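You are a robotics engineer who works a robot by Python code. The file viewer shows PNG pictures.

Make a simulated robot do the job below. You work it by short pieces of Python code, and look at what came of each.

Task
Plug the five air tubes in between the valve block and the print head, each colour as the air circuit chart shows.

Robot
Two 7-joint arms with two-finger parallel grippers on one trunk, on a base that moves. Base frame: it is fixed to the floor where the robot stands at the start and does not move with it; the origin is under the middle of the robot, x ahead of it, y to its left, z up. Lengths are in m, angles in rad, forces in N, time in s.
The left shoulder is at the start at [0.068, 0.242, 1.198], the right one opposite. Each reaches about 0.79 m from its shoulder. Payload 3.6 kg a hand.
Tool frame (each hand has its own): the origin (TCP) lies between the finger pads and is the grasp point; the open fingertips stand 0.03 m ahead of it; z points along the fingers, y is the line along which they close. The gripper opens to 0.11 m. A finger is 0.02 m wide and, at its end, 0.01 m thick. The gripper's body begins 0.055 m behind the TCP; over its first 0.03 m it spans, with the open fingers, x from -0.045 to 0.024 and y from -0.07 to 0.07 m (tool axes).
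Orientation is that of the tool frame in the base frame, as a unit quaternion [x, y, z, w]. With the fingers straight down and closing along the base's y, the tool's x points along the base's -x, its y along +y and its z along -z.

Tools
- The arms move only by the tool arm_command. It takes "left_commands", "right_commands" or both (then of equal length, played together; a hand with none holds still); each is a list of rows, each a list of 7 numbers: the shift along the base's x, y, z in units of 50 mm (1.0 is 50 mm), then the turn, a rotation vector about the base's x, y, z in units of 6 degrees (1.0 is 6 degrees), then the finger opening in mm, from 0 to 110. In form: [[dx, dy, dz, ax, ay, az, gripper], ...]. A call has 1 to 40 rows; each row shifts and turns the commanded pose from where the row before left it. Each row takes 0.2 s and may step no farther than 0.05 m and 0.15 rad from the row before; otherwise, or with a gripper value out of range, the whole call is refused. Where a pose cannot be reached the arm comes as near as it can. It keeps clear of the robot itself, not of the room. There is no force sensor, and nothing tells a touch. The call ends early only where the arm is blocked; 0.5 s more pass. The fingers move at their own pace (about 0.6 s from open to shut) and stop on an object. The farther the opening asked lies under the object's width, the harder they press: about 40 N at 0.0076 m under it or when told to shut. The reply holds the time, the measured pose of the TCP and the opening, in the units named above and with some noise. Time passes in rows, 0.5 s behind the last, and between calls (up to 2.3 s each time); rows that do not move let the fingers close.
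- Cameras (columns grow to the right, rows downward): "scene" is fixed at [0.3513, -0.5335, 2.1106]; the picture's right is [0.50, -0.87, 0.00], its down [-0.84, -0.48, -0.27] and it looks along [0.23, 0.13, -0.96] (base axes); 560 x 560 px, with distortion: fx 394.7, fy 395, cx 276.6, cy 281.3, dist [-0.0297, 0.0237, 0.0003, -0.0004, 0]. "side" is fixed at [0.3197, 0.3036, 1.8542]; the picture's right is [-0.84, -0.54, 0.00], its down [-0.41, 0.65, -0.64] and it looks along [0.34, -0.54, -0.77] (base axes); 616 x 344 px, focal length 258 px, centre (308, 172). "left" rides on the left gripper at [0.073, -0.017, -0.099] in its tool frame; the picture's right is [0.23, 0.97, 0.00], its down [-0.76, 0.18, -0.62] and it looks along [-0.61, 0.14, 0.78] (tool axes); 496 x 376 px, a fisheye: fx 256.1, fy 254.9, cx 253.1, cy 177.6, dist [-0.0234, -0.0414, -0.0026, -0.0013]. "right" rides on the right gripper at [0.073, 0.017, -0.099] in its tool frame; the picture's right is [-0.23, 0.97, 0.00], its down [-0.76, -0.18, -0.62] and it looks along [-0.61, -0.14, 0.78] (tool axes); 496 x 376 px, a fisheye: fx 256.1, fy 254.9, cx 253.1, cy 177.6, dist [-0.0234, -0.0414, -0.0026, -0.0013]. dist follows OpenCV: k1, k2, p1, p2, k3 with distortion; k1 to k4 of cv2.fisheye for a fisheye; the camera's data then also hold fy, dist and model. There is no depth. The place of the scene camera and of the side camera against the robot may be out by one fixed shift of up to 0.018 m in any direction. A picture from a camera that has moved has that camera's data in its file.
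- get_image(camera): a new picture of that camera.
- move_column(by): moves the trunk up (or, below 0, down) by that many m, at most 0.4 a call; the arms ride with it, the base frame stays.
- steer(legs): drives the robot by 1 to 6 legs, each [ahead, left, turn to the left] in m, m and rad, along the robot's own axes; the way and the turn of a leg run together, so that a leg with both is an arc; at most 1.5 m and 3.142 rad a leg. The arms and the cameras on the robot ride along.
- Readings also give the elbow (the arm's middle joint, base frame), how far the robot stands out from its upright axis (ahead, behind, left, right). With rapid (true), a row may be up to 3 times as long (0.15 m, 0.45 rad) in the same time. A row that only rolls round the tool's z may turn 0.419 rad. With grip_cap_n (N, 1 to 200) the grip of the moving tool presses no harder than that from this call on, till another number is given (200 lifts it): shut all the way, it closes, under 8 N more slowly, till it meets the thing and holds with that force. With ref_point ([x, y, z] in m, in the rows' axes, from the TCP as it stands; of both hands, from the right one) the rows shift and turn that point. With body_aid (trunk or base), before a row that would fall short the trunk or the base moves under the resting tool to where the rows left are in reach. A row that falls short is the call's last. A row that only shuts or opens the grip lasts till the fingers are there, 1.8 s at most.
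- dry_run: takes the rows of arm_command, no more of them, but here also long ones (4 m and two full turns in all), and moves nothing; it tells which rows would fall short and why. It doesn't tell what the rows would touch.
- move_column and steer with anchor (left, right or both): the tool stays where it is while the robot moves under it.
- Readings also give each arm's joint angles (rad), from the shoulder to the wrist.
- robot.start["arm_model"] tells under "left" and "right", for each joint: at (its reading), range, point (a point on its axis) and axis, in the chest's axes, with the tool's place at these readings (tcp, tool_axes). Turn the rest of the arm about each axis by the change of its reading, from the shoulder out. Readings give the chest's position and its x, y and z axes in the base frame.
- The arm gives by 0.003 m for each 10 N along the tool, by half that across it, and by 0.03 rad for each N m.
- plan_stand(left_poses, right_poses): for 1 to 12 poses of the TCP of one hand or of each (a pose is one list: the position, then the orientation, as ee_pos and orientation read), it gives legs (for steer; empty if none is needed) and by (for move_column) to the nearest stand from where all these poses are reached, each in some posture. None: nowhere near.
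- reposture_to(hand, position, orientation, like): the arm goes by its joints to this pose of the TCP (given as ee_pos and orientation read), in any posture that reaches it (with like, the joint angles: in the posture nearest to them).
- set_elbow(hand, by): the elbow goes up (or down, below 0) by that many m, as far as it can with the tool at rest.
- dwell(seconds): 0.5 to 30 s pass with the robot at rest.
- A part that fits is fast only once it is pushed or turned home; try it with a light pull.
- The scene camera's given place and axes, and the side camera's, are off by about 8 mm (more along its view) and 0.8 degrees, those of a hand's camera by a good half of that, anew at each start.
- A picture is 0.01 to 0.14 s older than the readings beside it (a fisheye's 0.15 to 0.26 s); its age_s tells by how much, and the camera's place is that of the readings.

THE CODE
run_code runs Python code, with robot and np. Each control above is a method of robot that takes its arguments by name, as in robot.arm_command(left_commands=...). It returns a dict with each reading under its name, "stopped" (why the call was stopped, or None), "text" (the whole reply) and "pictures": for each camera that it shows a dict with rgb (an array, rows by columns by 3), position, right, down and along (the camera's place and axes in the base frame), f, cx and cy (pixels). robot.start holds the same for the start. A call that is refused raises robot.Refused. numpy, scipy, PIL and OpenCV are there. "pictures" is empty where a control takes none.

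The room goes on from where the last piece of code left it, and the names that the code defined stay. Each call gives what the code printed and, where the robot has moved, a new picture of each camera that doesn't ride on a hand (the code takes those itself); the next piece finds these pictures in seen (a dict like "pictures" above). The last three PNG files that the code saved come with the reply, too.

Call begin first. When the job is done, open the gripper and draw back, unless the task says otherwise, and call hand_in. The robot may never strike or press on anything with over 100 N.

Request:
begin()

```text
The code runs in /workdir/runs/start0.
time_s: 0.0
left_ee_pos: [0.4106, -0.0339, 1.0343]
left_orientation: [-0.001, 1.0, 0.0, 0.0]
left_grip_width: 0.1098
left_joint angles: [1.785, 0.129, -1.573, 1.698, 2.265, -1.909, 2.185]
left_elbow: [0.3791, 0.2504, 1.2281]
right_ee_pos: [0.2805, -0.3843, 1.0857]
right_orientation: [0.0, 1.0, 0.0, 0.0]
right_grip_width: 0.1098
right_joint angles: [0.487, 2.211, -0.361, 2.426, -1.503, 1.388, -3.005]
right_elbow: [0.031, -0.4985, 1.3764]
trunk travel left (down, up): [-0.314, 0.449]
robot x, y, heading: [-0.0012, 0.0022, 0.0]
stands out: [0.469, 0.27, 0.311, 0.576]
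chest position: [0.0494, 0.0002, 1.2]
chest axes: [[0.9908, 0.0, -0.1356], [0.0, 1.0, 0.0002], [0.1356, -0.0002, 0.9908]]
at 0 s; pictures: scene, side
```

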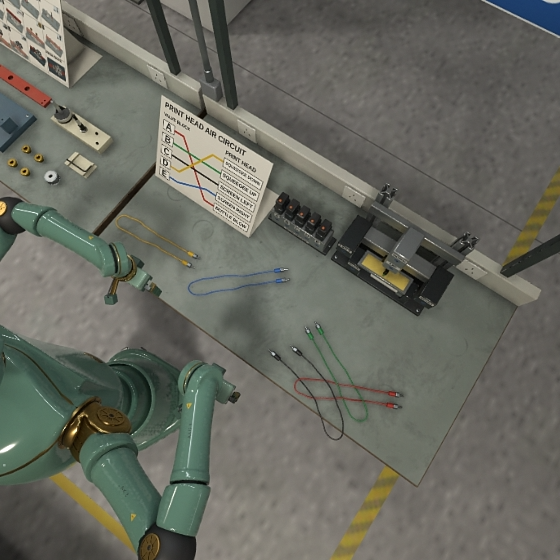

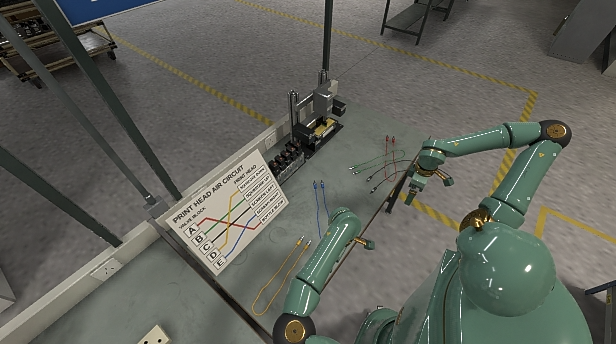

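```python
from PIL import Image
import cv2, os
print(robot.start.keys())
print(robot.start['arm_model'])
P=robot.start['pictures']
for k,v in P.items(): print(k,{a:b for a,b in v.items() if a!='rgb'})
im=P['scene']['rgb']
Image.fromarray(im[80:340,140:490]).resize((1400,1040),Image.LANCZOS).save('a.png')
Image.fromarray(im[200:460,100:430]).resize((1320,1040),Image.LANCZOS).save('b.png')
im=P['side']['rgb']
Image.fromarray(im[70:290,160:420]).resize((1300,1100),Image.LANCZOS).save('c.png')
```

```text
dict_keys(['stopped', 'text', 'time_s', 'left_ee_pos', 'left_orientation', 'left_grip_width', 'left_joint angles', 'left_elbow', 'right_ee_pos', 'right_orientation', 'right_grip_width', 'right_joint angles', 'right_elbow', 'trunk travel left (down, up)', 'robot x, y, heading', 'stands out', 'chest position', 'chest axes', 'pictures', 'arm_model'])
{'left': {'at': [1.786, 0.12898, -1.57219, 1.6989, 2.26491, -1.90904, 2.18585], 'range': [[-1.15192, 2.96706], [-0.40143, 2.56563], [-2.56563, 2.56563], [0.03491, 2.51327], [-2.86234, 2.86234], [-2.86234, 2.86234], [-3.00197, 3.00197]], 'point': [[0.0195, 0.1739, 0.0002], [0.0195, 0.2419, 0.0002], [0.1101, 0.254, 0.02], [0.3254, 0.2532, 0.0671], [0.354, 0.161, 0.0732], [0.3542, -0.0348, 0.073], [0.3617, -0.0348, 0.0186]], 'axis': [[0.0, -1.0, 0.0002], [-0.2139, 0.0002, 0.9769], [-0.9687, -0.1287, -0.2121], [0.2137, 0.0012, -0.9769], [-0.0011, 1.0, 0.001], [-0.7692, 0.4989, 0.3994], [-0.1357, 0.0002, 0.9907]], 'slides': [False, False, False, False, False, False, False], 'tcp': [0.38, -0.0348, -0.1152], 'tool_axes': [[-0.9908, -0.0011, -0.1357], [-0.0011, 1.0, -0.0003], [0.1357, -0.0002, -0.9907]]}, 'right': {'at': [0.48747, 2.21168, -0.36111, 2.42583, -1.50325, 1.38806, -3.00563], 'range': [[-1.15192, 2.96706], [-0.40143, 2.56563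], [-2.56563, 2.56563], [0.03491, 2.51327], [-2.86234, 2.86234], [-2.86234, 2.86234], [-3.00197, 3.00197]], 'point': [[0.0195, -0.1735, 0.0002], [0.0195, -0.2415, 0.0003], [-0.0068, -0.3165, 0.0497], [-0.04, -0.4977, 0.1706], [0.0532, -0.4747, 0.1595], [0.2179, -0.3834, 0.1056], [0.2253, -0.3834, 0.0511]], 'axis': [[0.0, -1.0, 0.0002], [-0.8833, -0.0001, -0.4688], [-0.2803, -0.8015, 0.5283], [-0.0394, 0.5595, 0.8279], [0.8409, 0.4662, -0.275], [-0.0481, 0.858, -0.5114], [0.1356, 0.0, -0.9908]], 'slides': [False, False, False, False, False, False, False], 'tcp': [0.2436, -0.3834, -0.0826], 'tool_axes': [[-0.9908, 0.0004, -0.1356], [0.0003, 1.0, 0.0], [0.1356, 0.0, -0.9908]]}}
scene {'position': array([ 0.3513, -0.5335,  2.1106]), 'right': array([ 0.4951, -0.8688,  0.    ]), 'down': array([-0.8371, -0.477 , -0.2677]), 'along': array([ 0.2326,  0.1326, -0.9635]), 'f': 394.7, 'cx': 276.6, 'cy': 281.3, 'fy': 395.0, 'dist': array([-0.0297,  0.0237,  0.0003, -0.0004,  0.    ]), 'model': 'radial', 'age_s': 0.075}
right {'position': array([ 0.2069, -0.3666,  1.1843]), 'right': array([2.281e-01, 9.737e-01, 8.000e-04]), 'down': array([ 0.7622, -0.179 ,  0.6221]), 'along': array([ 0.6059, -0.1413, -0.7829]), 'f': 256.1, 'cx': 253.1, 'cy': 177.6, 'fy': 254.9, 'dist': array([-0.0234, -0.0414, -0.0026, -0.0013]), 'model': 'fisheye', 'age_s': 0.237}
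left {'position': array([ 0.3365, -0.0524,  1.1337]), 'right': array([-0.2282,  0.9736,  0.0017]), 'down': array([0.7613, 0.1774, 0.6237]), 'along': array([ 0.6069,  0.1435, -0.7817]), 'f': 256.1, 'cx': 253.1, 'cy': 177.6, 'fy': 254.9, 'dist': array([-0.0234, -0.0414, -0.0026, -0.0013]), 'model': 'fisheye', 'age_s': 0.217}
side {'position': array([0.3197, 0.3036, 1.8542]), 'right': array([-0.8434, -0.5374,  0.    ]), 'down': array([-0.4131,  0.6483, -0.6395]), 'along': array([ 0.3437, -0.5394, -0.7688]), 'f': 258.2, 'cx': 308.0, 'cy': 172.0, 'age_s': 0.099}
at 0 s; pictures: a.png, b.png, c.png
```

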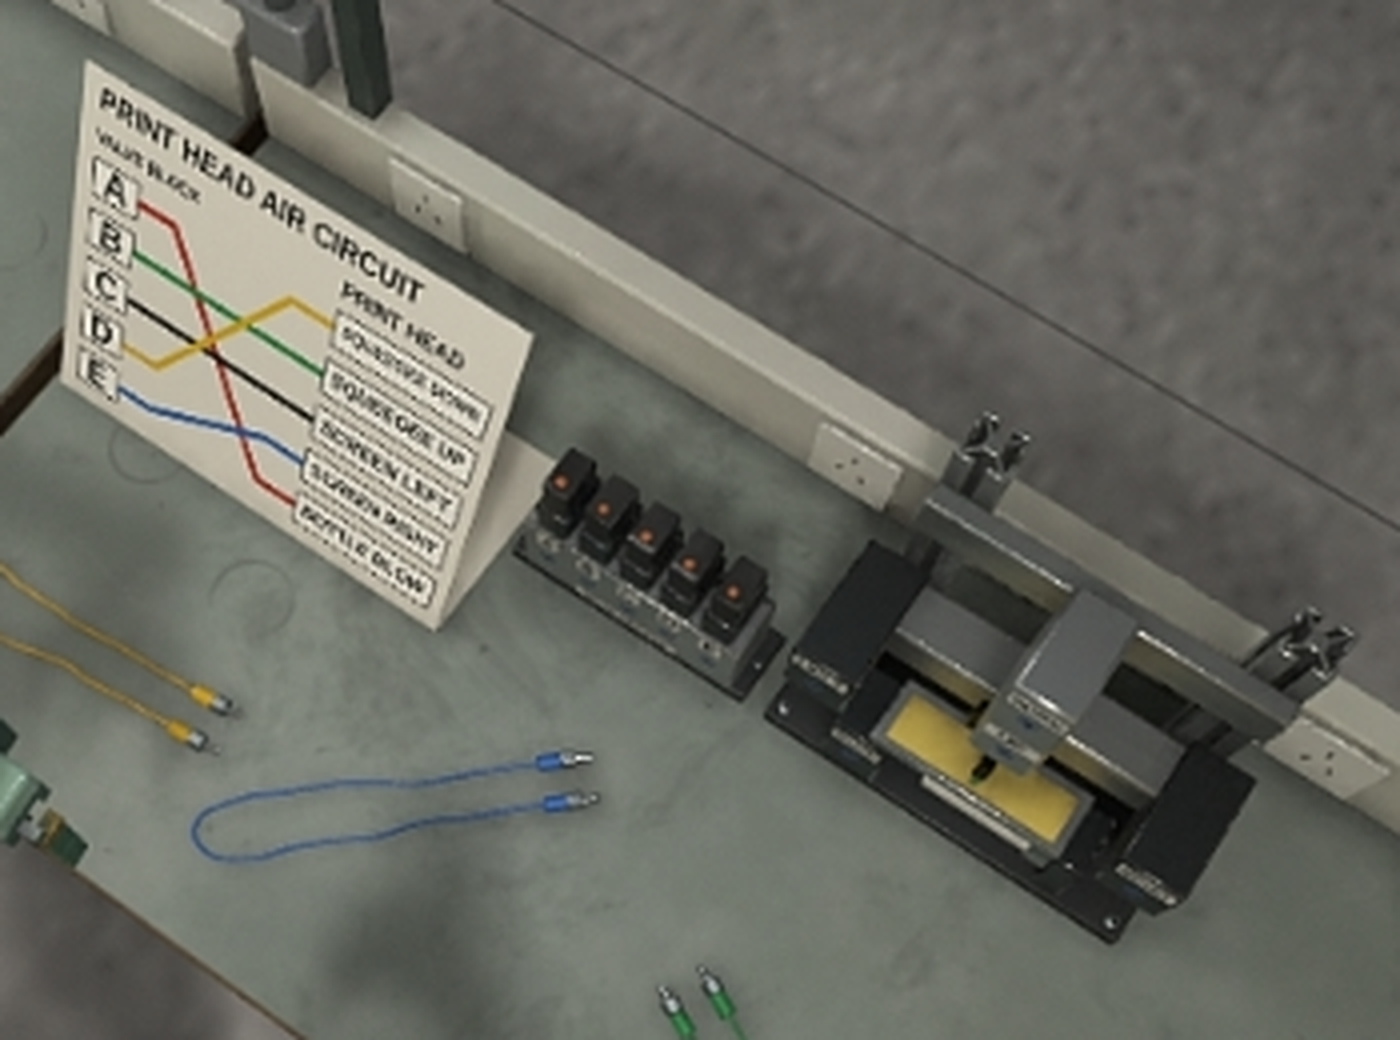

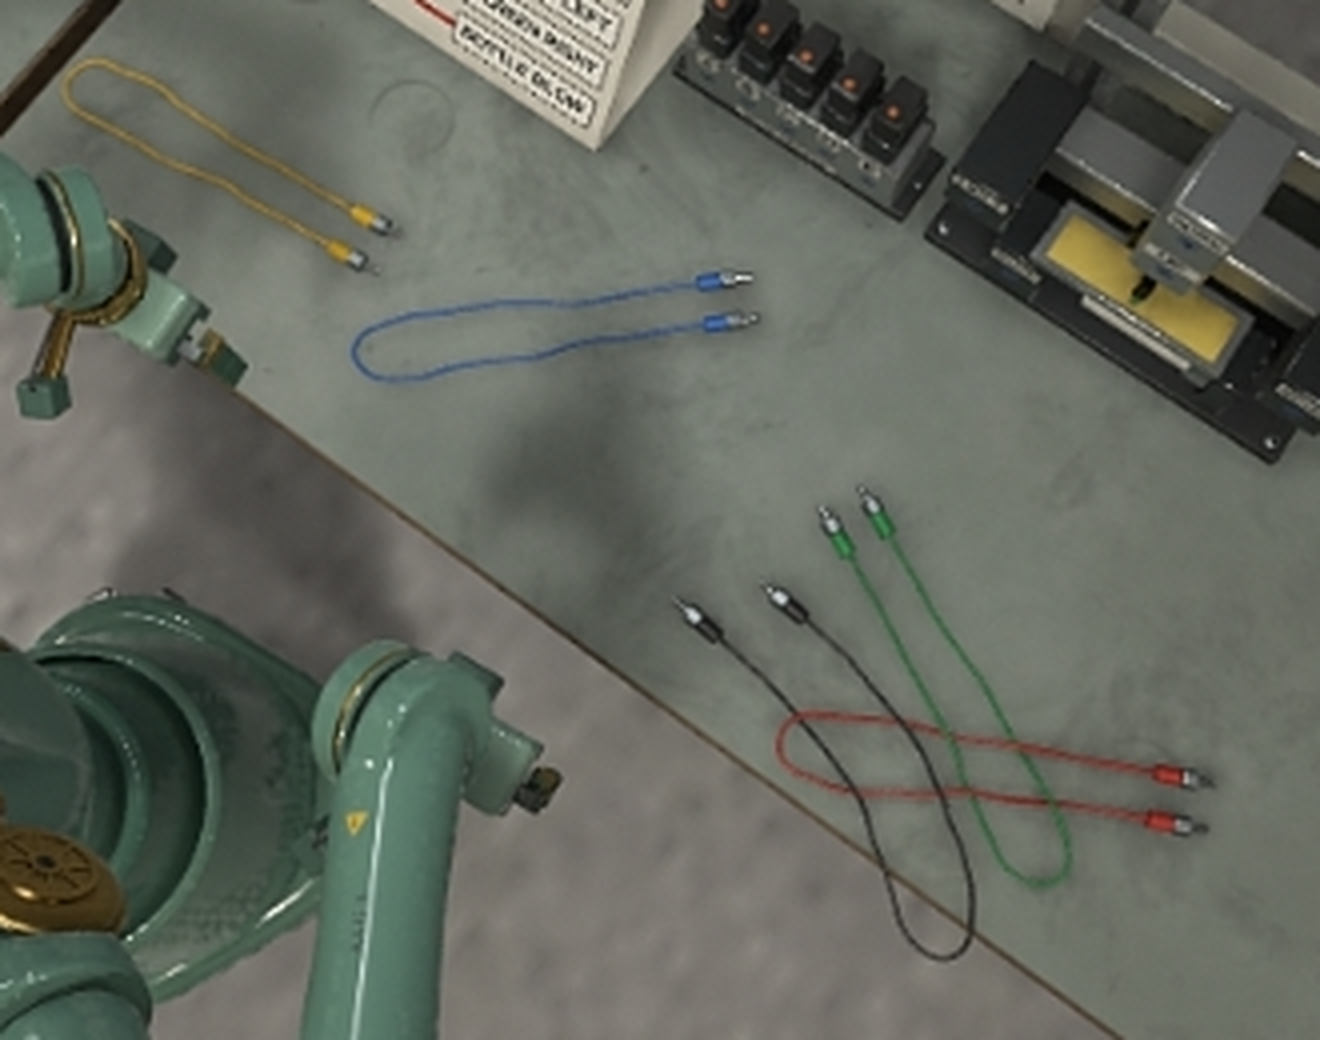

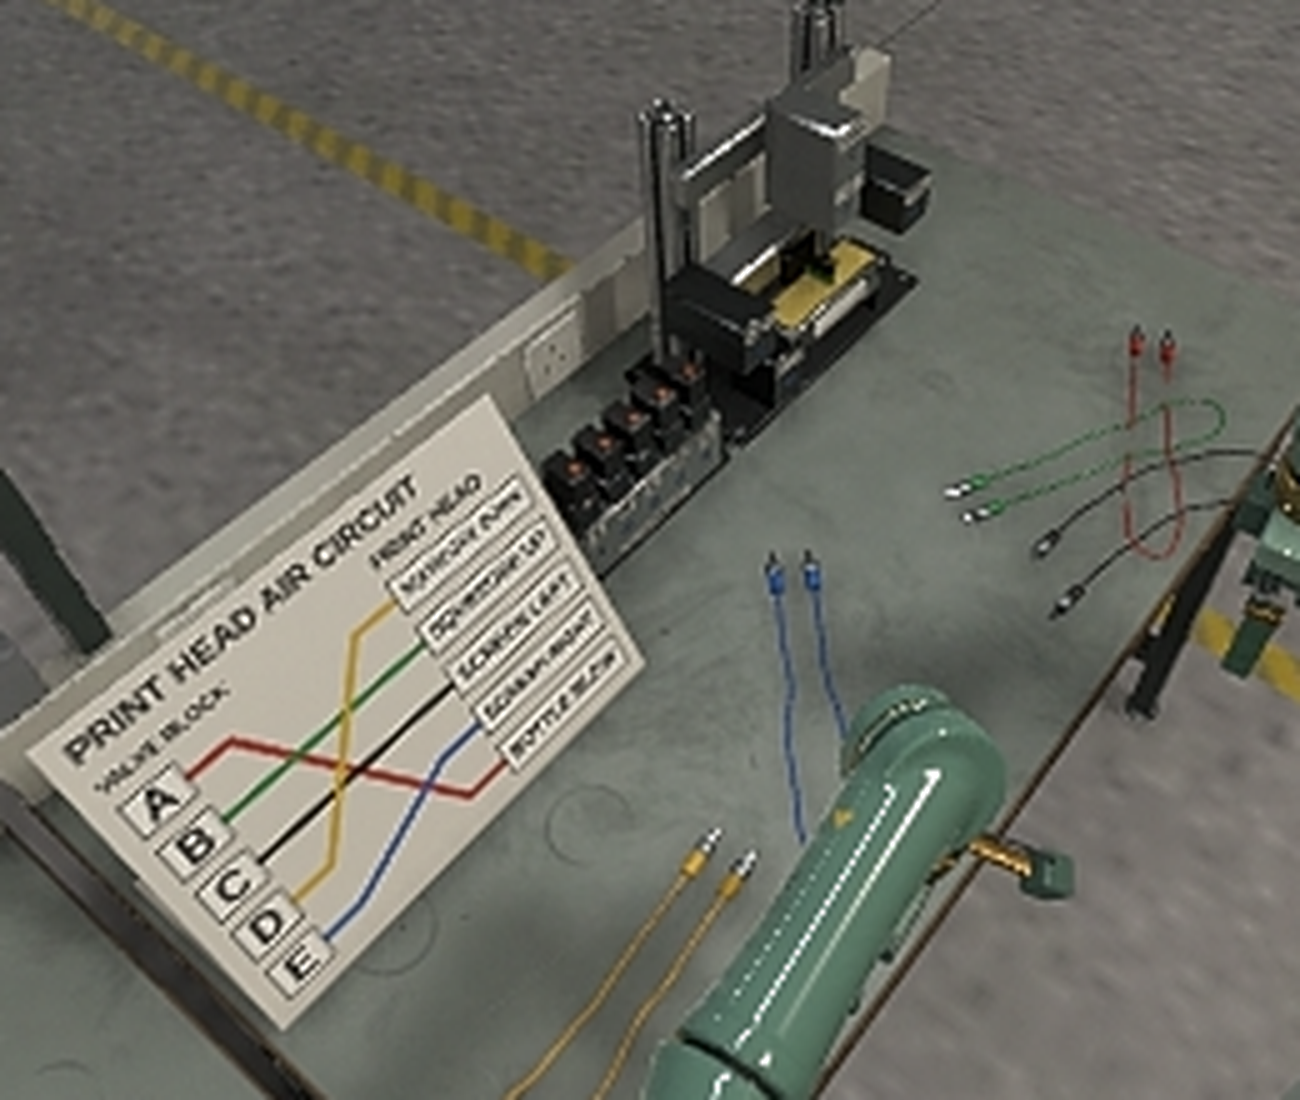

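```python
from scipy.spatial.transform import Rotation as Rot
from scipy.optimize import least_squares
np.set_printoptions(precision=4,suppress=True,linewidth=160)
def camR(c): return np.array([c['right'],c['down'],c['along']]).T
def Kof(c): return np.array([[c['f'],0,c['cx']],[0,c.get('fy',c['f']),c['cy']],[0,0,1.]])
def undist(c,uv):
    uv=np.array(uv,float).reshape(-1,1,2)
    m=c.get('model')
    if m=='fisheye':
        x=(uv[:,0,0]-c['cx'])/c['f']; y=(uv[:,0,1]-c['cy'])/c['fy']
        td=np.hypot(x,y); k=c['dist']; t=td.copy()
        for i in range(20):
            f=t*(1+k[0]*t**2+k[1]*t**4+k[2]*t**6+k[3]*t**8)-td
            df=1+3*k[0]*t**2+5*k[1]*t**4+7*k[2]*t**6+9*k[3]*t**8
            t-=f/df
        s=np.sin(t)/np.maximum(td,1e-12)
        return np.stack([x*s,y*s,np.cos(t)],1)
    elif m=='radial':
        p=cv2.undistortPoints(uv,Kof(c),np.array(c['dist']))[:,0]
    else:
        p=np.stack([(uv[:,0,0]-c['cx'])/c['f'],(uv[:,0,1]-c['cy'])/c['f']],1)
    d=np.c_[p,np.ones(len(p))]
    return d/np.linalg.norm(d,axis=1,keepdims=True)
def ray(c,uv):
    d=undist(c,uv)@camR(c).T
    return d[0] if np.ndim(uv)==1 else d
def projc(c,q):
    m=c.get('model')
    if m=='fisheye':
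        r=np.hypot(q[:,0],q[:,1]); t=np.arctan2(r,q[:,2]); k=c['dist']
        td=t*(1+k[0]*t**2+k[1]*t**4+k[2]*t**6+k[3]*t**8)
        s=td/np.maximum(r,1e-12)
        return np.stack([c['cx']+c['f']*q[:,0]*s,c['cy']+c['fy']*q[:,1]*s],1)
    elif m=='radial':
        return cv2.projectPoints(q,np.zeros(3),np.zeros(3),Kof(c),np.array(c['dist']))[0][:,0]
    return np.stack([c['cx']+c['f']*q[:,0]/q[:,2],c['cy']+c['f']*q[:,1]/q[:,2]],1)
def proj(c,X):
    X=np.array(X,float); q=(X.reshape(-1,3)-c['position'])@camR(c)
    o=projc(c,q)
    return o[0] if X.ndim==1 else o
def onz(c,uv,z,ax=2):
    d=ray(c,uv); p=np.array(c['position'])
    if d.ndim==1: return p+d*(z-p[ax])/d[ax]
    return p+d*((z-p[ax])/d[:,ax])[:,None]
def tri(obs):
    A=np.zeros((3,3));b=np.zeros(3)
    for c,uv in obs:
        d=ray(c,uv); M=np.eye(3)-np.outer(d,d); A+=M; b+=M@c['position']
    X=np.linalg.solve(A,b)
    return X,[np.round(proj(c,X)-np.array(uv),1) for c,uv in obs]
S0,D0=P['scene'],P['side']
a=lambda u,v:(140+u/4-.5,80+v/4-.5)
b=lambda u,v:(100+u/4-.5,200+v/4-.5)
cc=lambda u,v:(160+u/5-.5,70+v/5-.5)
for n,s,d in [('chart BR',a(437,630),cc(645,664)),('chart TR',a(533,335),cc(487,394)),('chart BL',a(60,380),cc(283,1030)),('chart TL',a(87,60),cc(25,750)),
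 ('yel1',b(363,216),cc(694,863)),('yel2',b(340,252),cc(733,885)),('blue1',b(710,281),cc(774,583)),('blue2',b(717,323),cc(812,580)),
 ('red1',b(1168,775),cc(1135,350)),('red2',b(1160,822),cc(1168,355)),('gr1',b(880,527),cc(982,483)),('gr2',b(843,544),cc(994,509)),
 ('valveE',a(733,592),cc(690,371)),('valveA',a(561,483),cc(575,467)),('plate FR',a(1113,942),cc(917,280)),('plate FL',a(765,715),cc(745,443)),('post',a(1000,440),cc(668,110)),('head',a(1060,725),cc(865,125))]:
    print(n,*tri([(S0,s),(D0,d)]))
Image.fromarray(np.hstack([P['left']['rgb'],P['right']['rgb']])).resize((1984,752),Image.LANCZOS).save('a.png')
```

```text
chart BR [ 0.7461 -0.1993  0.8497] [array([ 0.1, -0.2]), array([0.1, 0.1])]
chart TR [ 0.8937 -0.212   1.1104] [array([ 0.1, -0.1]), array([0. , 0.1])]
chart BL [0.7849 0.2175 0.8536] [array([ 0.2, -0.4]), array([0.3, 0.2])]
chart TL [0.9331 0.202  1.1129] [array([ 0.1, -0.6]), array([0.5, 0.3])]
yel1 [ 0.5965 -0.0598  0.8559] [array([ 0.3, -0.5]), array([0.4, 0.3])]
yel2 [ 0.5596 -0.0608  0.8565] [array([ 0.2, -0.4]), array([0.3, 0.2])]
blue1 [ 0.6928 -0.3415  0.851 ] [array([ 0.3, -0.5]), array([0.3, 0.2])]
blue2 [ 0.6639 -0.3645  0.8507] [array([ 0.3, -0.5]), array([0.3, 0.2])]
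red1 [ 0.5224 -0.8471  0.8441] [array([ 0.3, -0.5]), array([0.2, 0.2])]
red2 [ 0.4874 -0.856   0.8471] [array([ 0.3, -0.4]), array([0.2, 0.1])]
gr1 [ 0.5792 -0.5617  0.8558] [array([ 0.2, -0.2]), array([0.1, 0.1])]
gr2 [ 0.5546 -0.5425  0.8489] [array([ 0.3, -0.4]), array([0.3, 0.2])]
valveE [ 0.8384 -0.4184  0.9967] [array([ 0.1, -0.2]), array([0.1, 0.1])]
valveA [ 0.8529 -0.2598  0.9998] [array([ 0.2, -0.6]), array([0.3, 0.3])]
plate FR [ 0.7854 -0.8151  0.8503] [array([ 0.2, -0.3]), array([0.2, 0.1])]
plate FL [ 0.815  -0.4792  0.8545] [array([ 0.1, -0.1]), array([0.1, 0.1])]
post [ 0.9397 -0.5398  1.1785] [array([-0.1,  0.5]), array([-0.2, -0.1])]
head [ 0.796  -0.6608  1.1453] [array([ 0.1, -0. ]), array([-0. ,  0.1])]
at 0 s; pictures: a.png
```

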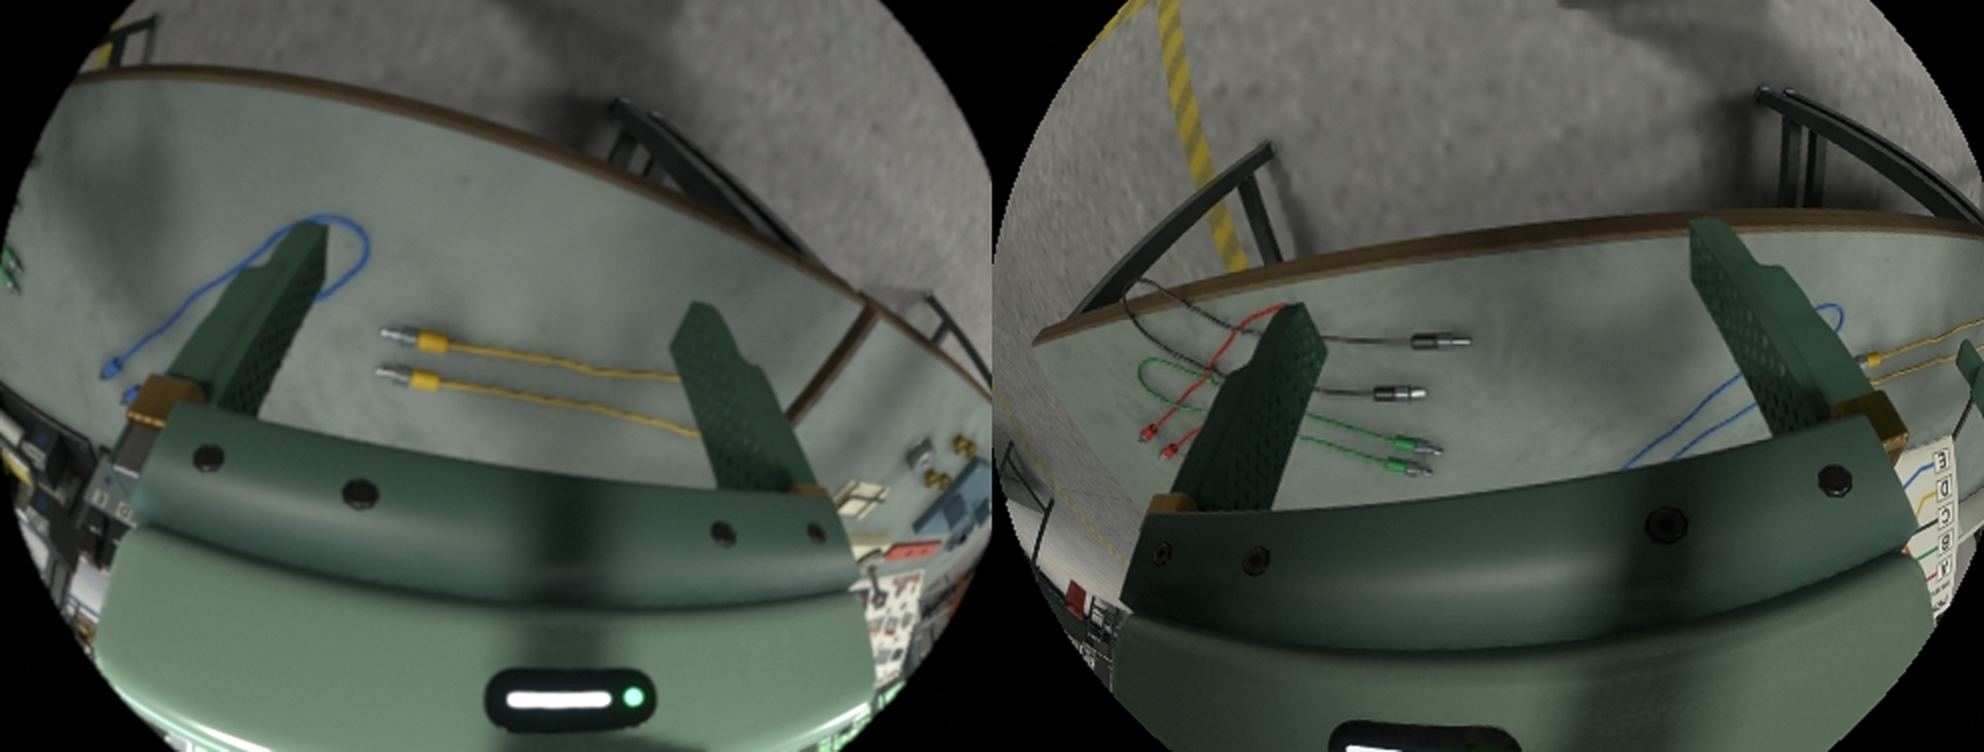

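```python
for uv in [(160,298),(200,325),(300,400),(416,486),(520,305),(100,232)]:
    print(uv,onz(S0,uv,0.845))
def Rtool(yaw,pitch,roll=0):
    # yaw: heading of fingers (deg), pitch: down from horizontal (deg), camera on top; roll about heading axis
    y,p=np.radians(yaw),np.radians(pitch)
    z=np.array([np.cos(p),0,-np.sin(p)]); x=np.array([np.sin(p),0,np.cos(p)]); yy=np.cross(z,x)
    return Rot.from_euler('z',y).as_matrix()@Rot.from_euler('x',np.radians(roll)).as_matrix()@np.array([x,yy,z]).T
def q(R): return Rot.from_matrix(R).as_quat().tolist()
def pose(p,R): return list(map(float,p))+q(R)
print(Rtool(0,30))
for ps in [[pose([0.6,-0.4,1.1],Rtool(0,0))],[pose([0.8,-0.26,0.9],Rtool(-5,30)),pose([0.78,-0.8,0.95],Rtool(-5,30)),pose([0.78,-0.66,1.12],Rtool(-5,30))]]:
    r=robot.plan_stand(right_poses=ps); print(r)
```

```text
(160, 298) [ 0.417  -0.0537  0.845 ]
(200, 325) [ 0.407  -0.2167  0.845 ]
(300, 400) [ 0.3633 -0.6096  0.845 ]
(416, 486) [ 0.3189 -1.0222  0.845 ]
(520, 305) [ 0.9844 -1.0976  0.845 ]
(100, 232) [0.5079 0.2601 0.845 ]
[[ 0.5    0.     0.866]
 [ 0.    -1.     0.   ]
 [ 0.866  0.    -0.5  ]]
{'stopped': None, 'text': 'legs: []\nby: 0.0', 'legs': [], 'by': 0.0, 'pictures': {}}
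{'stopped': None, 'text': 'legs: [[0.3, -0.225, 0.0]]\nby: 0.0', 'legs': [[0.3, -0.225, 0.0]], 'by': 0.0, 'pictures': {}}
at 0 s; pictures: scene, side
```

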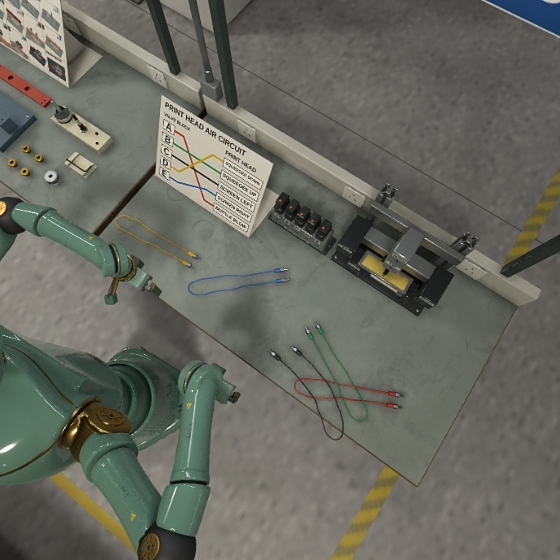

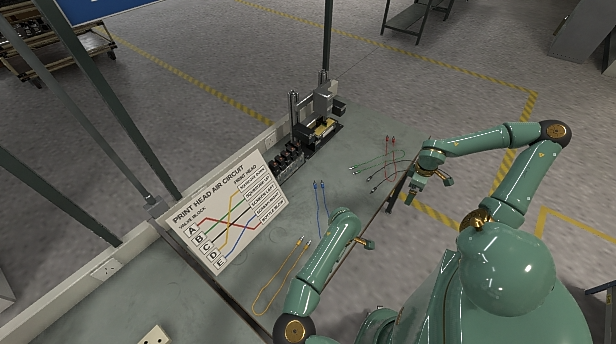

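```python
AM=robot.start['arm_model']
def fk_chest(h,qq,full=False):
    m=AM[h]; R=np.eye(3); t=np.zeros(3); pts=[];axs=[]
    for i in range(7):
        ax=np.array(m['axis'][i]); ax=ax/np.linalg.norm(ax); p=np.array(m['point'][i])
        pts.append(R@p+t); axs.append(R@ax)
        Ri=Rot.from_rotvec(ax*(qq[i]-m['at'][i])).as_matrix()
        t=t+R@(p-Ri@p); R=R@Ri
    p=R@np.array(m['tcp'])+t; Rt=R@np.array(m['tool_axes']).T
    return (p,Rt,np.array(pts),np.array(axs)) if full else (p,Rt)
last=robot.start
def chest(r=None):
    r=r or last
    return np.array(r['chest position']),np.array(r['chest axes']).T
def fk(h,qq,ch=None):
    cp,cR=ch or chest(); p,R,pts,_=fk_chest(h,qq,True)
    return cp+cR@p,cR@R,pts@cR.T+cp
for h in ['left','right']:
    print(fk(h,last[h+'_joint angles']))
def ik(h,p,R,q0,ch=None,w=0.02,it=60):
    cp,cR=ch or chest(); pc=cR.T@(np.array(p)-cp); Rc=cR.T@R
    rg=np.array(AM[h]['range']); qq=np.clip(np.array(q0,float),rg[:,0],rg[:,1])
    for i in range(it):
        pp,RR,pts,axs=fk_chest(h,qq,True)
        e=np.r_[pc-pp,0.3*Rot.from_matrix(Rc@RR.T).as_rotvec()]
        if np.linalg.norm(e)<2e-4: break
        J=np.vstack([np.cross(axs,pp-pts).T,0.3*axs.T])
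        dq=J.T@np.linalg.solve(J@J.T+w**2*np.eye(6),e)
        n=np.abs(dq).max()
        if n>0.4: dq*=0.4/n
        qq=np.clip(qq+dq,rg[:,0],rg[:,1])
    return qq,np.linalg.norm(e)
def margin(h,qq):
    rg=np.array(AM[h]['range']); return np.minimum(qq-rg[:,0],rg[:,1]-qq)
def iks(h,p,R,ch=None,n=30):
    rg=np.array(AM[h]['range']); out=[]; rs=np.random.RandomState(0)
    for i in range(n):
        qq,e=ik(h,p,R,rs.uniform(rg[:,0],rg[:,1]),ch)
        if e<1e-3: out.append(qq)
    return sorted(out,key=lambda x:-margin(h,x).min())
for s in iks('right',[0.55,-0.4,1.12],Rtool(0,10)): print(s,margin('right',s).min().round(2),fk('right',s)[2][3])
```

```text
(array([ 0.4104, -0.0344,  1.0337]), array([[-1.0001, -0.0013, -0.0011],
       [-0.0012,  1.    ,  0.0007],
       [ 0.0011,  0.0008, -1.    ]]), array([[ 0.0687,  0.1741,  1.1976],
       [ 0.0687,  0.2421,  1.1976],
       [ 0.1612,  0.2542,  1.2048],
       [ 0.3809,  0.2534,  1.2221],
       [ 0.4102,  0.1612,  1.2241],
       [ 0.4106, -0.0346,  1.2237],
       [ 0.4105, -0.0345,  1.1688]]))
(array([ 0.2795, -0.383 ,  1.0849]), array([[-1.0001,  0.0006, -0.0005],
       [ 0.0007,  1.    ,  0.001 ],
       [ 0.0005,  0.001 , -1.0001]]), array([[ 0.0687, -0.1733,  1.1975],
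       [ 0.0688, -0.2413,  1.1976],
       [ 0.0494, -0.3163,  1.2501],
       [ 0.033 , -0.4977,  1.3742],
       [ 0.1239, -0.4746,  1.3506],
       [ 0.2797, -0.3832,  1.2748],
       [ 0.2796, -0.3831,  1.2198]]))
[ 0.329   1.3218 -0.2047  2.1502  0.4493 -0.7949 -1.7998] 0.36 [ 0.1127 -0.5422  1.122 ]
[ 1.0551  1.4929 -1.0479  2.1502  0.2699 -0.7553 -1.4727] 0.36 [ 0.1169 -0.5504  1.1791]
[ 0.4318  1.3976 -0.3545  2.1503  0.3793 -0.7739 -1.6738] 0.36 [ 0.1135 -0.5469  1.1446]
[ 0.2691  0.997   0.0562  2.1503  0.6894 -0.9373 -2.2457] 0.36 [ 0.12   -0.5042  1.035 ]
[ 0.3951  1.3782 -0.3057  2.1503  0.3976 -0.7787 -1.7071] 0.36 [ 0.1132 -0.5458  1.1387]
[-0.3494  1.8291  0.1894  2.1506  0.0207 -0.7741 -0.9721] 0.36 [ 0.1338 -0.5415  1.2595]
[-1.1443  1.646   1.1104  2.1506  0.205  -0.7517 -1.3506] 0.01 [ 0.12   -0.5504  1.1994]
[-0.3933  2.5656 -0.2593  2.1508  2.2939  1.1474  2.6859] 0.0 [ 0.2231 -0.4175  1.4058]
[ 0.5259  0.1754  0.4696  2.1503  0.9452 -1.4959 -3.002 ] 0.0 [ 0.2088 -0.3088  0.9255]
[ 0.5259  0.1754  0.4696  2.1503  0.9452 -1.4959 -3.002 ] 0.0 [ 0.2088 -0.3088  0.9255]
[ 0.9055 -0.3032  0.8893  2.1504  2.8623  1.8512 -1.4881] 0.0 [ 0.2939 -0.1698  0.9917]
[-1.1519  1.6457  1.1186  2.1506  0.2055 -0.7518 -1.3517] 0.0 [ 0.12   -0.5504  1.1992]
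[ 0.9055 -0.3032  0.8893  2.1504  2.8623  1.8512 -1.4881] 0.0 [ 0.2939 -0.1698  0.9917]
[ 2.0539 -0.4014  2.0902  2.1505  0.3363 -1.8874  1.6863] 0.0 [ 0.353  -0.1427  1.285 ]
[ 0.5259  0.1754  0.4696  2.1503  0.9452 -1.4959 -3.002 ] 0.0 [ 0.2088 -0.3088  0.9255]
[-0.3933  2.5656 -0.2593  2.1508  2.2939  1.1474  2.6859] 0.0 [ 0.2231 -0.4175  1.4058]
at 0 s; pictures: none, as the robot has not moved
```

```python
def upd(r):
    global last
    if 'right_ee_pos' in r: last=r
    if r.get('stopped'): print('STOPPED:',r['stopped'])
    return r
def cur(h,r=None):
    r=r or last
    return np.array(r[h+'_ee_pos']),Rot.from_quat(r[h+'_orientation']).as_matrix()
r=upd(robot.steer(legs=[[0.03,-0.33,0]])); print(r['text'])
r=upd(robot.reposture_to(hand='right',position=[0.56,-0.66,1.15],orientation=q(Rtool(-6,5)),like=[0.43,1.3,-0.3,2.1,0.4,-0.8,-1.7])); print(r['text'])
g=robot.get_image(camera='right'); print(g['text'])
Image.fromarray(g['pictures']['right']['rgb']).resize((1488,1128),Image.LANCZOS).save('a.png')
```

```text
time_s: 2.7
left_ee_pos: [0.4403, -0.371, 1.0352]
left_orientation: [0.0, 1.0, 0.0, 0.0]
left_grip_width: 0.1098
left_joint angles: [1.787, 0.129, -1.573, 1.7, 2.265, -1.909, 2.185]
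left_elbow: [0.4123, -0.0852, 1.2224]
right_ee_pos: [0.3103, -0.7203, 1.0857]
right_orientation: [0.001, 1.0, 0.0, 0.0]
right_grip_width: 0.1098
right_joint angles: [0.487, 2.211, -0.361, 2.426, -1.503, 1.389, -3.005]
right_elbow: [0.06, -0.833, 1.3746]
trunk travel left (down, up): [-0.314, 0.449]
robot x, y, heading: [0.0291, -0.3372, -0.003]
stands out: [0.47, 0.286, 0.312, 0.575]
chest position: [0.079, -0.3366, 1.2003]
chest axes: [[0.9907, -0.0013, -0.1357], [0.0012, 1.0, -0.0006], [0.1357, 0.0004, 0.9907]]
time_s: 6.9
left_ee_pos: [0.4408, -0.3725, 1.0342]
left_orientation: [0.0, 1.0, 0.0, 0.0]
left_grip_width: 0.1098
left_joint angles: [1.785, 0.129, -1.573, 1.698, 2.264, -1.909, 2.185]
left_elbow: [0.4126, -0.0841, 1.2225]
right_ee_pos: [0.5593, -0.6589, 1.1509]
right_orientation: [0.735, -0.039, 0.676, 0.036]
right_grip_width: 0.1098
right_joint angles: [1.019, 1.269, -0.939, 2.368, 0.372, -1.356, -1.353]
right_elbow: [0.1993, -0.8683, 1.1381]
trunk travel left (down, up): [-0.314, 0.449]
robot x, y, heading: [0.0291, -0.3369, -0.003]
stands out: [0.567, 0.286, 0.311, 0.603]
chest position: [0.079, -0.3369, 1.2009]
chest axes: [[0.9908, -0.0013, -0.1353], [0.0013, 1.0, 0.0002], [0.1353, -0.0004, 0.9908]]
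taken
at 7 s; pictures: scene, side, a.png
```

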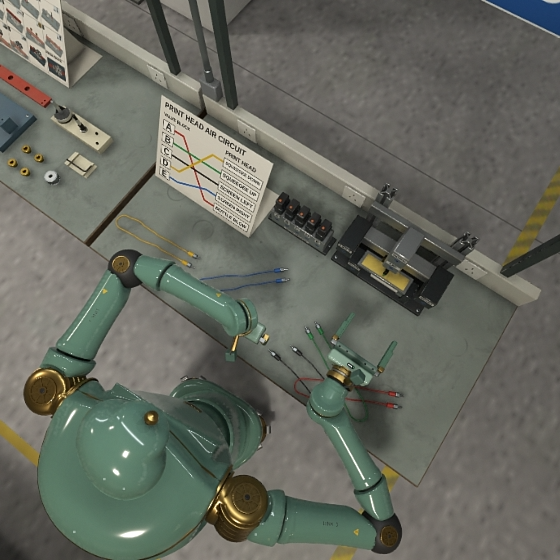

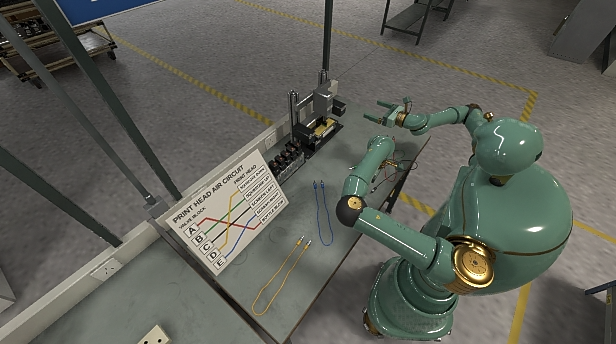

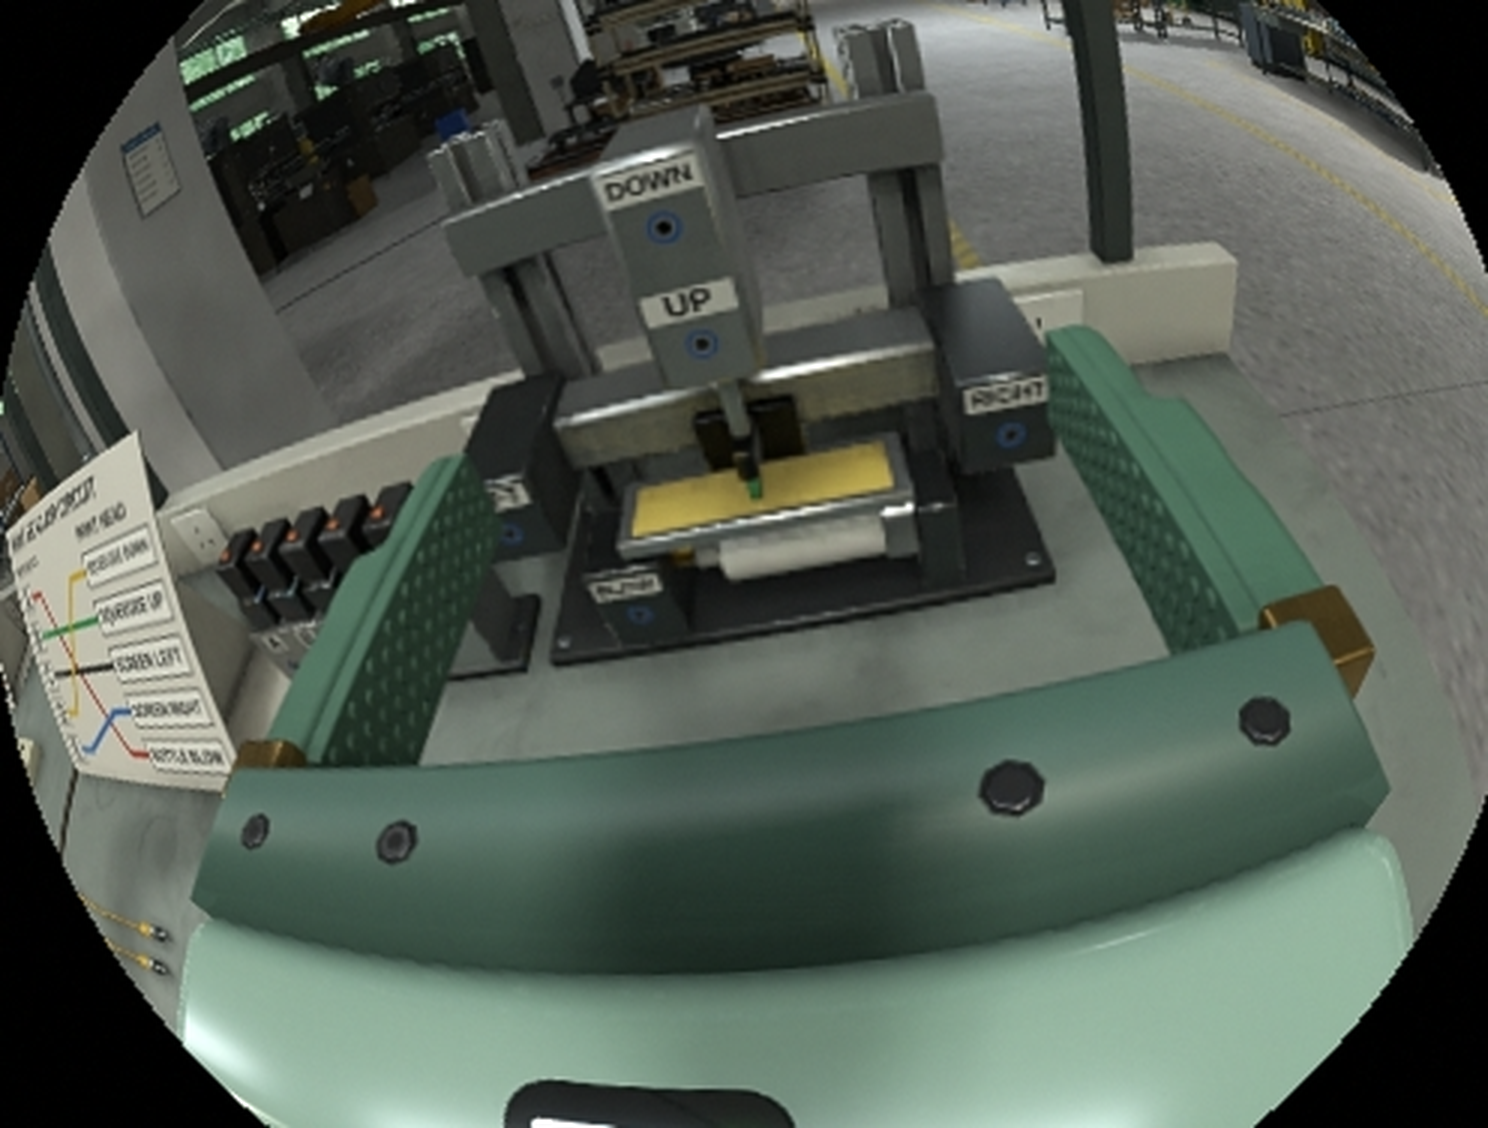

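```python
CMD={'left':cur('left'),'right':(np.array([0.56,-0.66,1.15]),Rtool(-6,5))}
GR={'left':110,'right':110}
def mkrows(p0,R0,p1,R1,g,step=0.03,astep=0.1,nmin=1):
    dp=np.array(p1)-p0; rv=Rot.from_matrix(R1@R0.T).as_rotvec()
    n=max(nmin,int(np.ceil(np.linalg.norm(dp)/step-1e-9)),int(np.ceil(np.linalg.norm(rv)/astep-1e-9)))
    return [list(map(float,np.r_[dp/n/0.05,np.degrees(rv/n)/6,g])) for i in range(n)]
def send(h,rows,**kw):
    r=None
    for i in range(0,len(rows),40):
        r=upd(robot.arm_command(**{h+'_commands':rows[i:i+40]},**kw))
        if r.get('stopped'): break
    return r
def err(h):
    p,R=cur(h); return (p-CMD[h][0])*1000,np.degrees(Rot.from_matrix(R@CMD[h][1].T).as_rotvec())
def path(h,wps,g=None,step=0.03,astep=0.1,hold=0,verbose=True,**kw):
    if g is not None: GR[h]=g
    p0,R0=CMD[h]; rows=[]
    for p1,R1 in wps:
        p1=p0 if p1 is None else np.array(p1,float); R1=R0 if R1 is None else R1
        rows+=mkrows(p0,R0,p1,R1,GR[h],step,astep); p0,R0=p1,R1
    rows+=[[0,0,0,0,0,0,GR[h]]]*hold
    r=send(h,rows,**kw); CMD[h]=(p0,R0)
    e=err(h)
    if verbose: print(h,'at',cur(h)[0],'err mm',e[0].round(1),'deg',e[1].round(2),'grip',last[h+'_grip_width'],'marg',margin(h,last[h+'_joint angles']).min().round(2),'t',last['time_s'])
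    if r.get('stopped'):
        print(r['text']); CMD[h]=cur(h); raise RuntimeError('stopped')
    return r
def goto(h,p=None,R=None,g=None,**kw): return path(h,[(p,R)],g,**kw)
VIEWS=[]
def snap(h):
    g=robot.get_image(camera=h); c=dict(g['pictures'][h]); 
    if h in CMD: c['tool']=cur(h); c['cmd']=CMD[h]; c['grip']=last[h+'_grip_width']
    c['hand']=h; c['id']=len(VIEWS); VIEWS.append(c); return c
def save(c,name='a.png',box=None,s=3):
    im=c['rgb'] if isinstance(c,dict) else c
    if box: im=im[box[1]:box[3],box[0]:box[2]]
    Image.fromarray(im).resize((int(im.shape[1]*s),int(im.shape[0]*s)),Image.BICUBIC).save(name)
def sheet(cs,name='a.png',s=2,cols=2,box=None):
    ims=[(c['rgb'] if isinstance(c,dict) else c) for c in cs]
    if box: ims=[im[box[1]:box[3],box[0]:box[2]] for im in ims]
    while len(ims)%cols: ims.append(ims[0]*0)
    save(np.vstack([np.hstack(ims[i:i+cols]) for i in range(0,len(ims),cols)]),name,s=s)
print(g.keys())
for s in iks('left',[0.5,0.0,1.15],Rtool(-10,40))[:4]: print(s,margin('left',s).min().round(2),fk('left',s)[2][3])
goto('left',[0.44,-0.1,1.12])
goto('right',[0.66,-0.66,1.12],Rtool(-6,5),hold=2); v1=snap('right')
goto('right',[0.68,-0.74,1.04],Rtool(-6,10),hold=2); v2=snap('right')
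goto('right',[0.70,-0.56,1.0],Rtool(-6,10),hold=2); v3=snap('right')
print(v3.keys())
sheet([v1,v2,v3])
```

```text
dict_keys(['stopped', 'text', 'taken', 'pictures'])
[ 1.3421  1.4915 -0.9052  2.3192 -2.3086  1.3262  0.3578] 0.19 [0.1499 0.2141 1.1984]
[ 0.1642  2.1449 -0.0388  2.3193 -2.073   0.5893  0.8883] 0.19 [0.1232 0.1675 1.3678]
[ 0.66    1.0895 -0.0085  2.3193 -2.6436  1.864  -0.0517] 0.19 [0.1967 0.1813 1.0879]
[-0.8131  1.6375  1.2152  2.3195 -2.2668  1.2401  0.417 ] 0.19 [0.1441 0.2144 1.2183]
left at [ 0.4395 -0.0994  1.1225] err mm [-0.5  0.6  2.5] deg [-0.23  0.   -0.11] grip 0.1098 marg 0.27 t 9.4
right at [ 0.659  -0.6585  1.1209] err mm [-1.   1.5  0.9] deg [-0.02 -0.05 -0.08] grip 0.1098 marg 0.55 t 10.7
right at [ 0.6808 -0.7389  1.04  ] err mm [0.8 1.1 0. ] deg [ 0.11 -0.18 -0.03] grip 0.1098 marg 0.8 t 12.0
right at [ 0.6994 -0.5604  0.9994] err mm [-0.6 -0.4 -0.6] deg [ 0.14 -0.01  0.13] grip 0.1098 marg 0.85 t 14.0
dict_keys(['position', 'right', 'down', 'along', 'f', 'cx', 'cy', 'fy', 'dist', 'model', 'age_s', 'rgb', 'tool', 'cmd', 'grip', 'hand', 'id'])
at 14 s; pictures: scene, side, a.png
```

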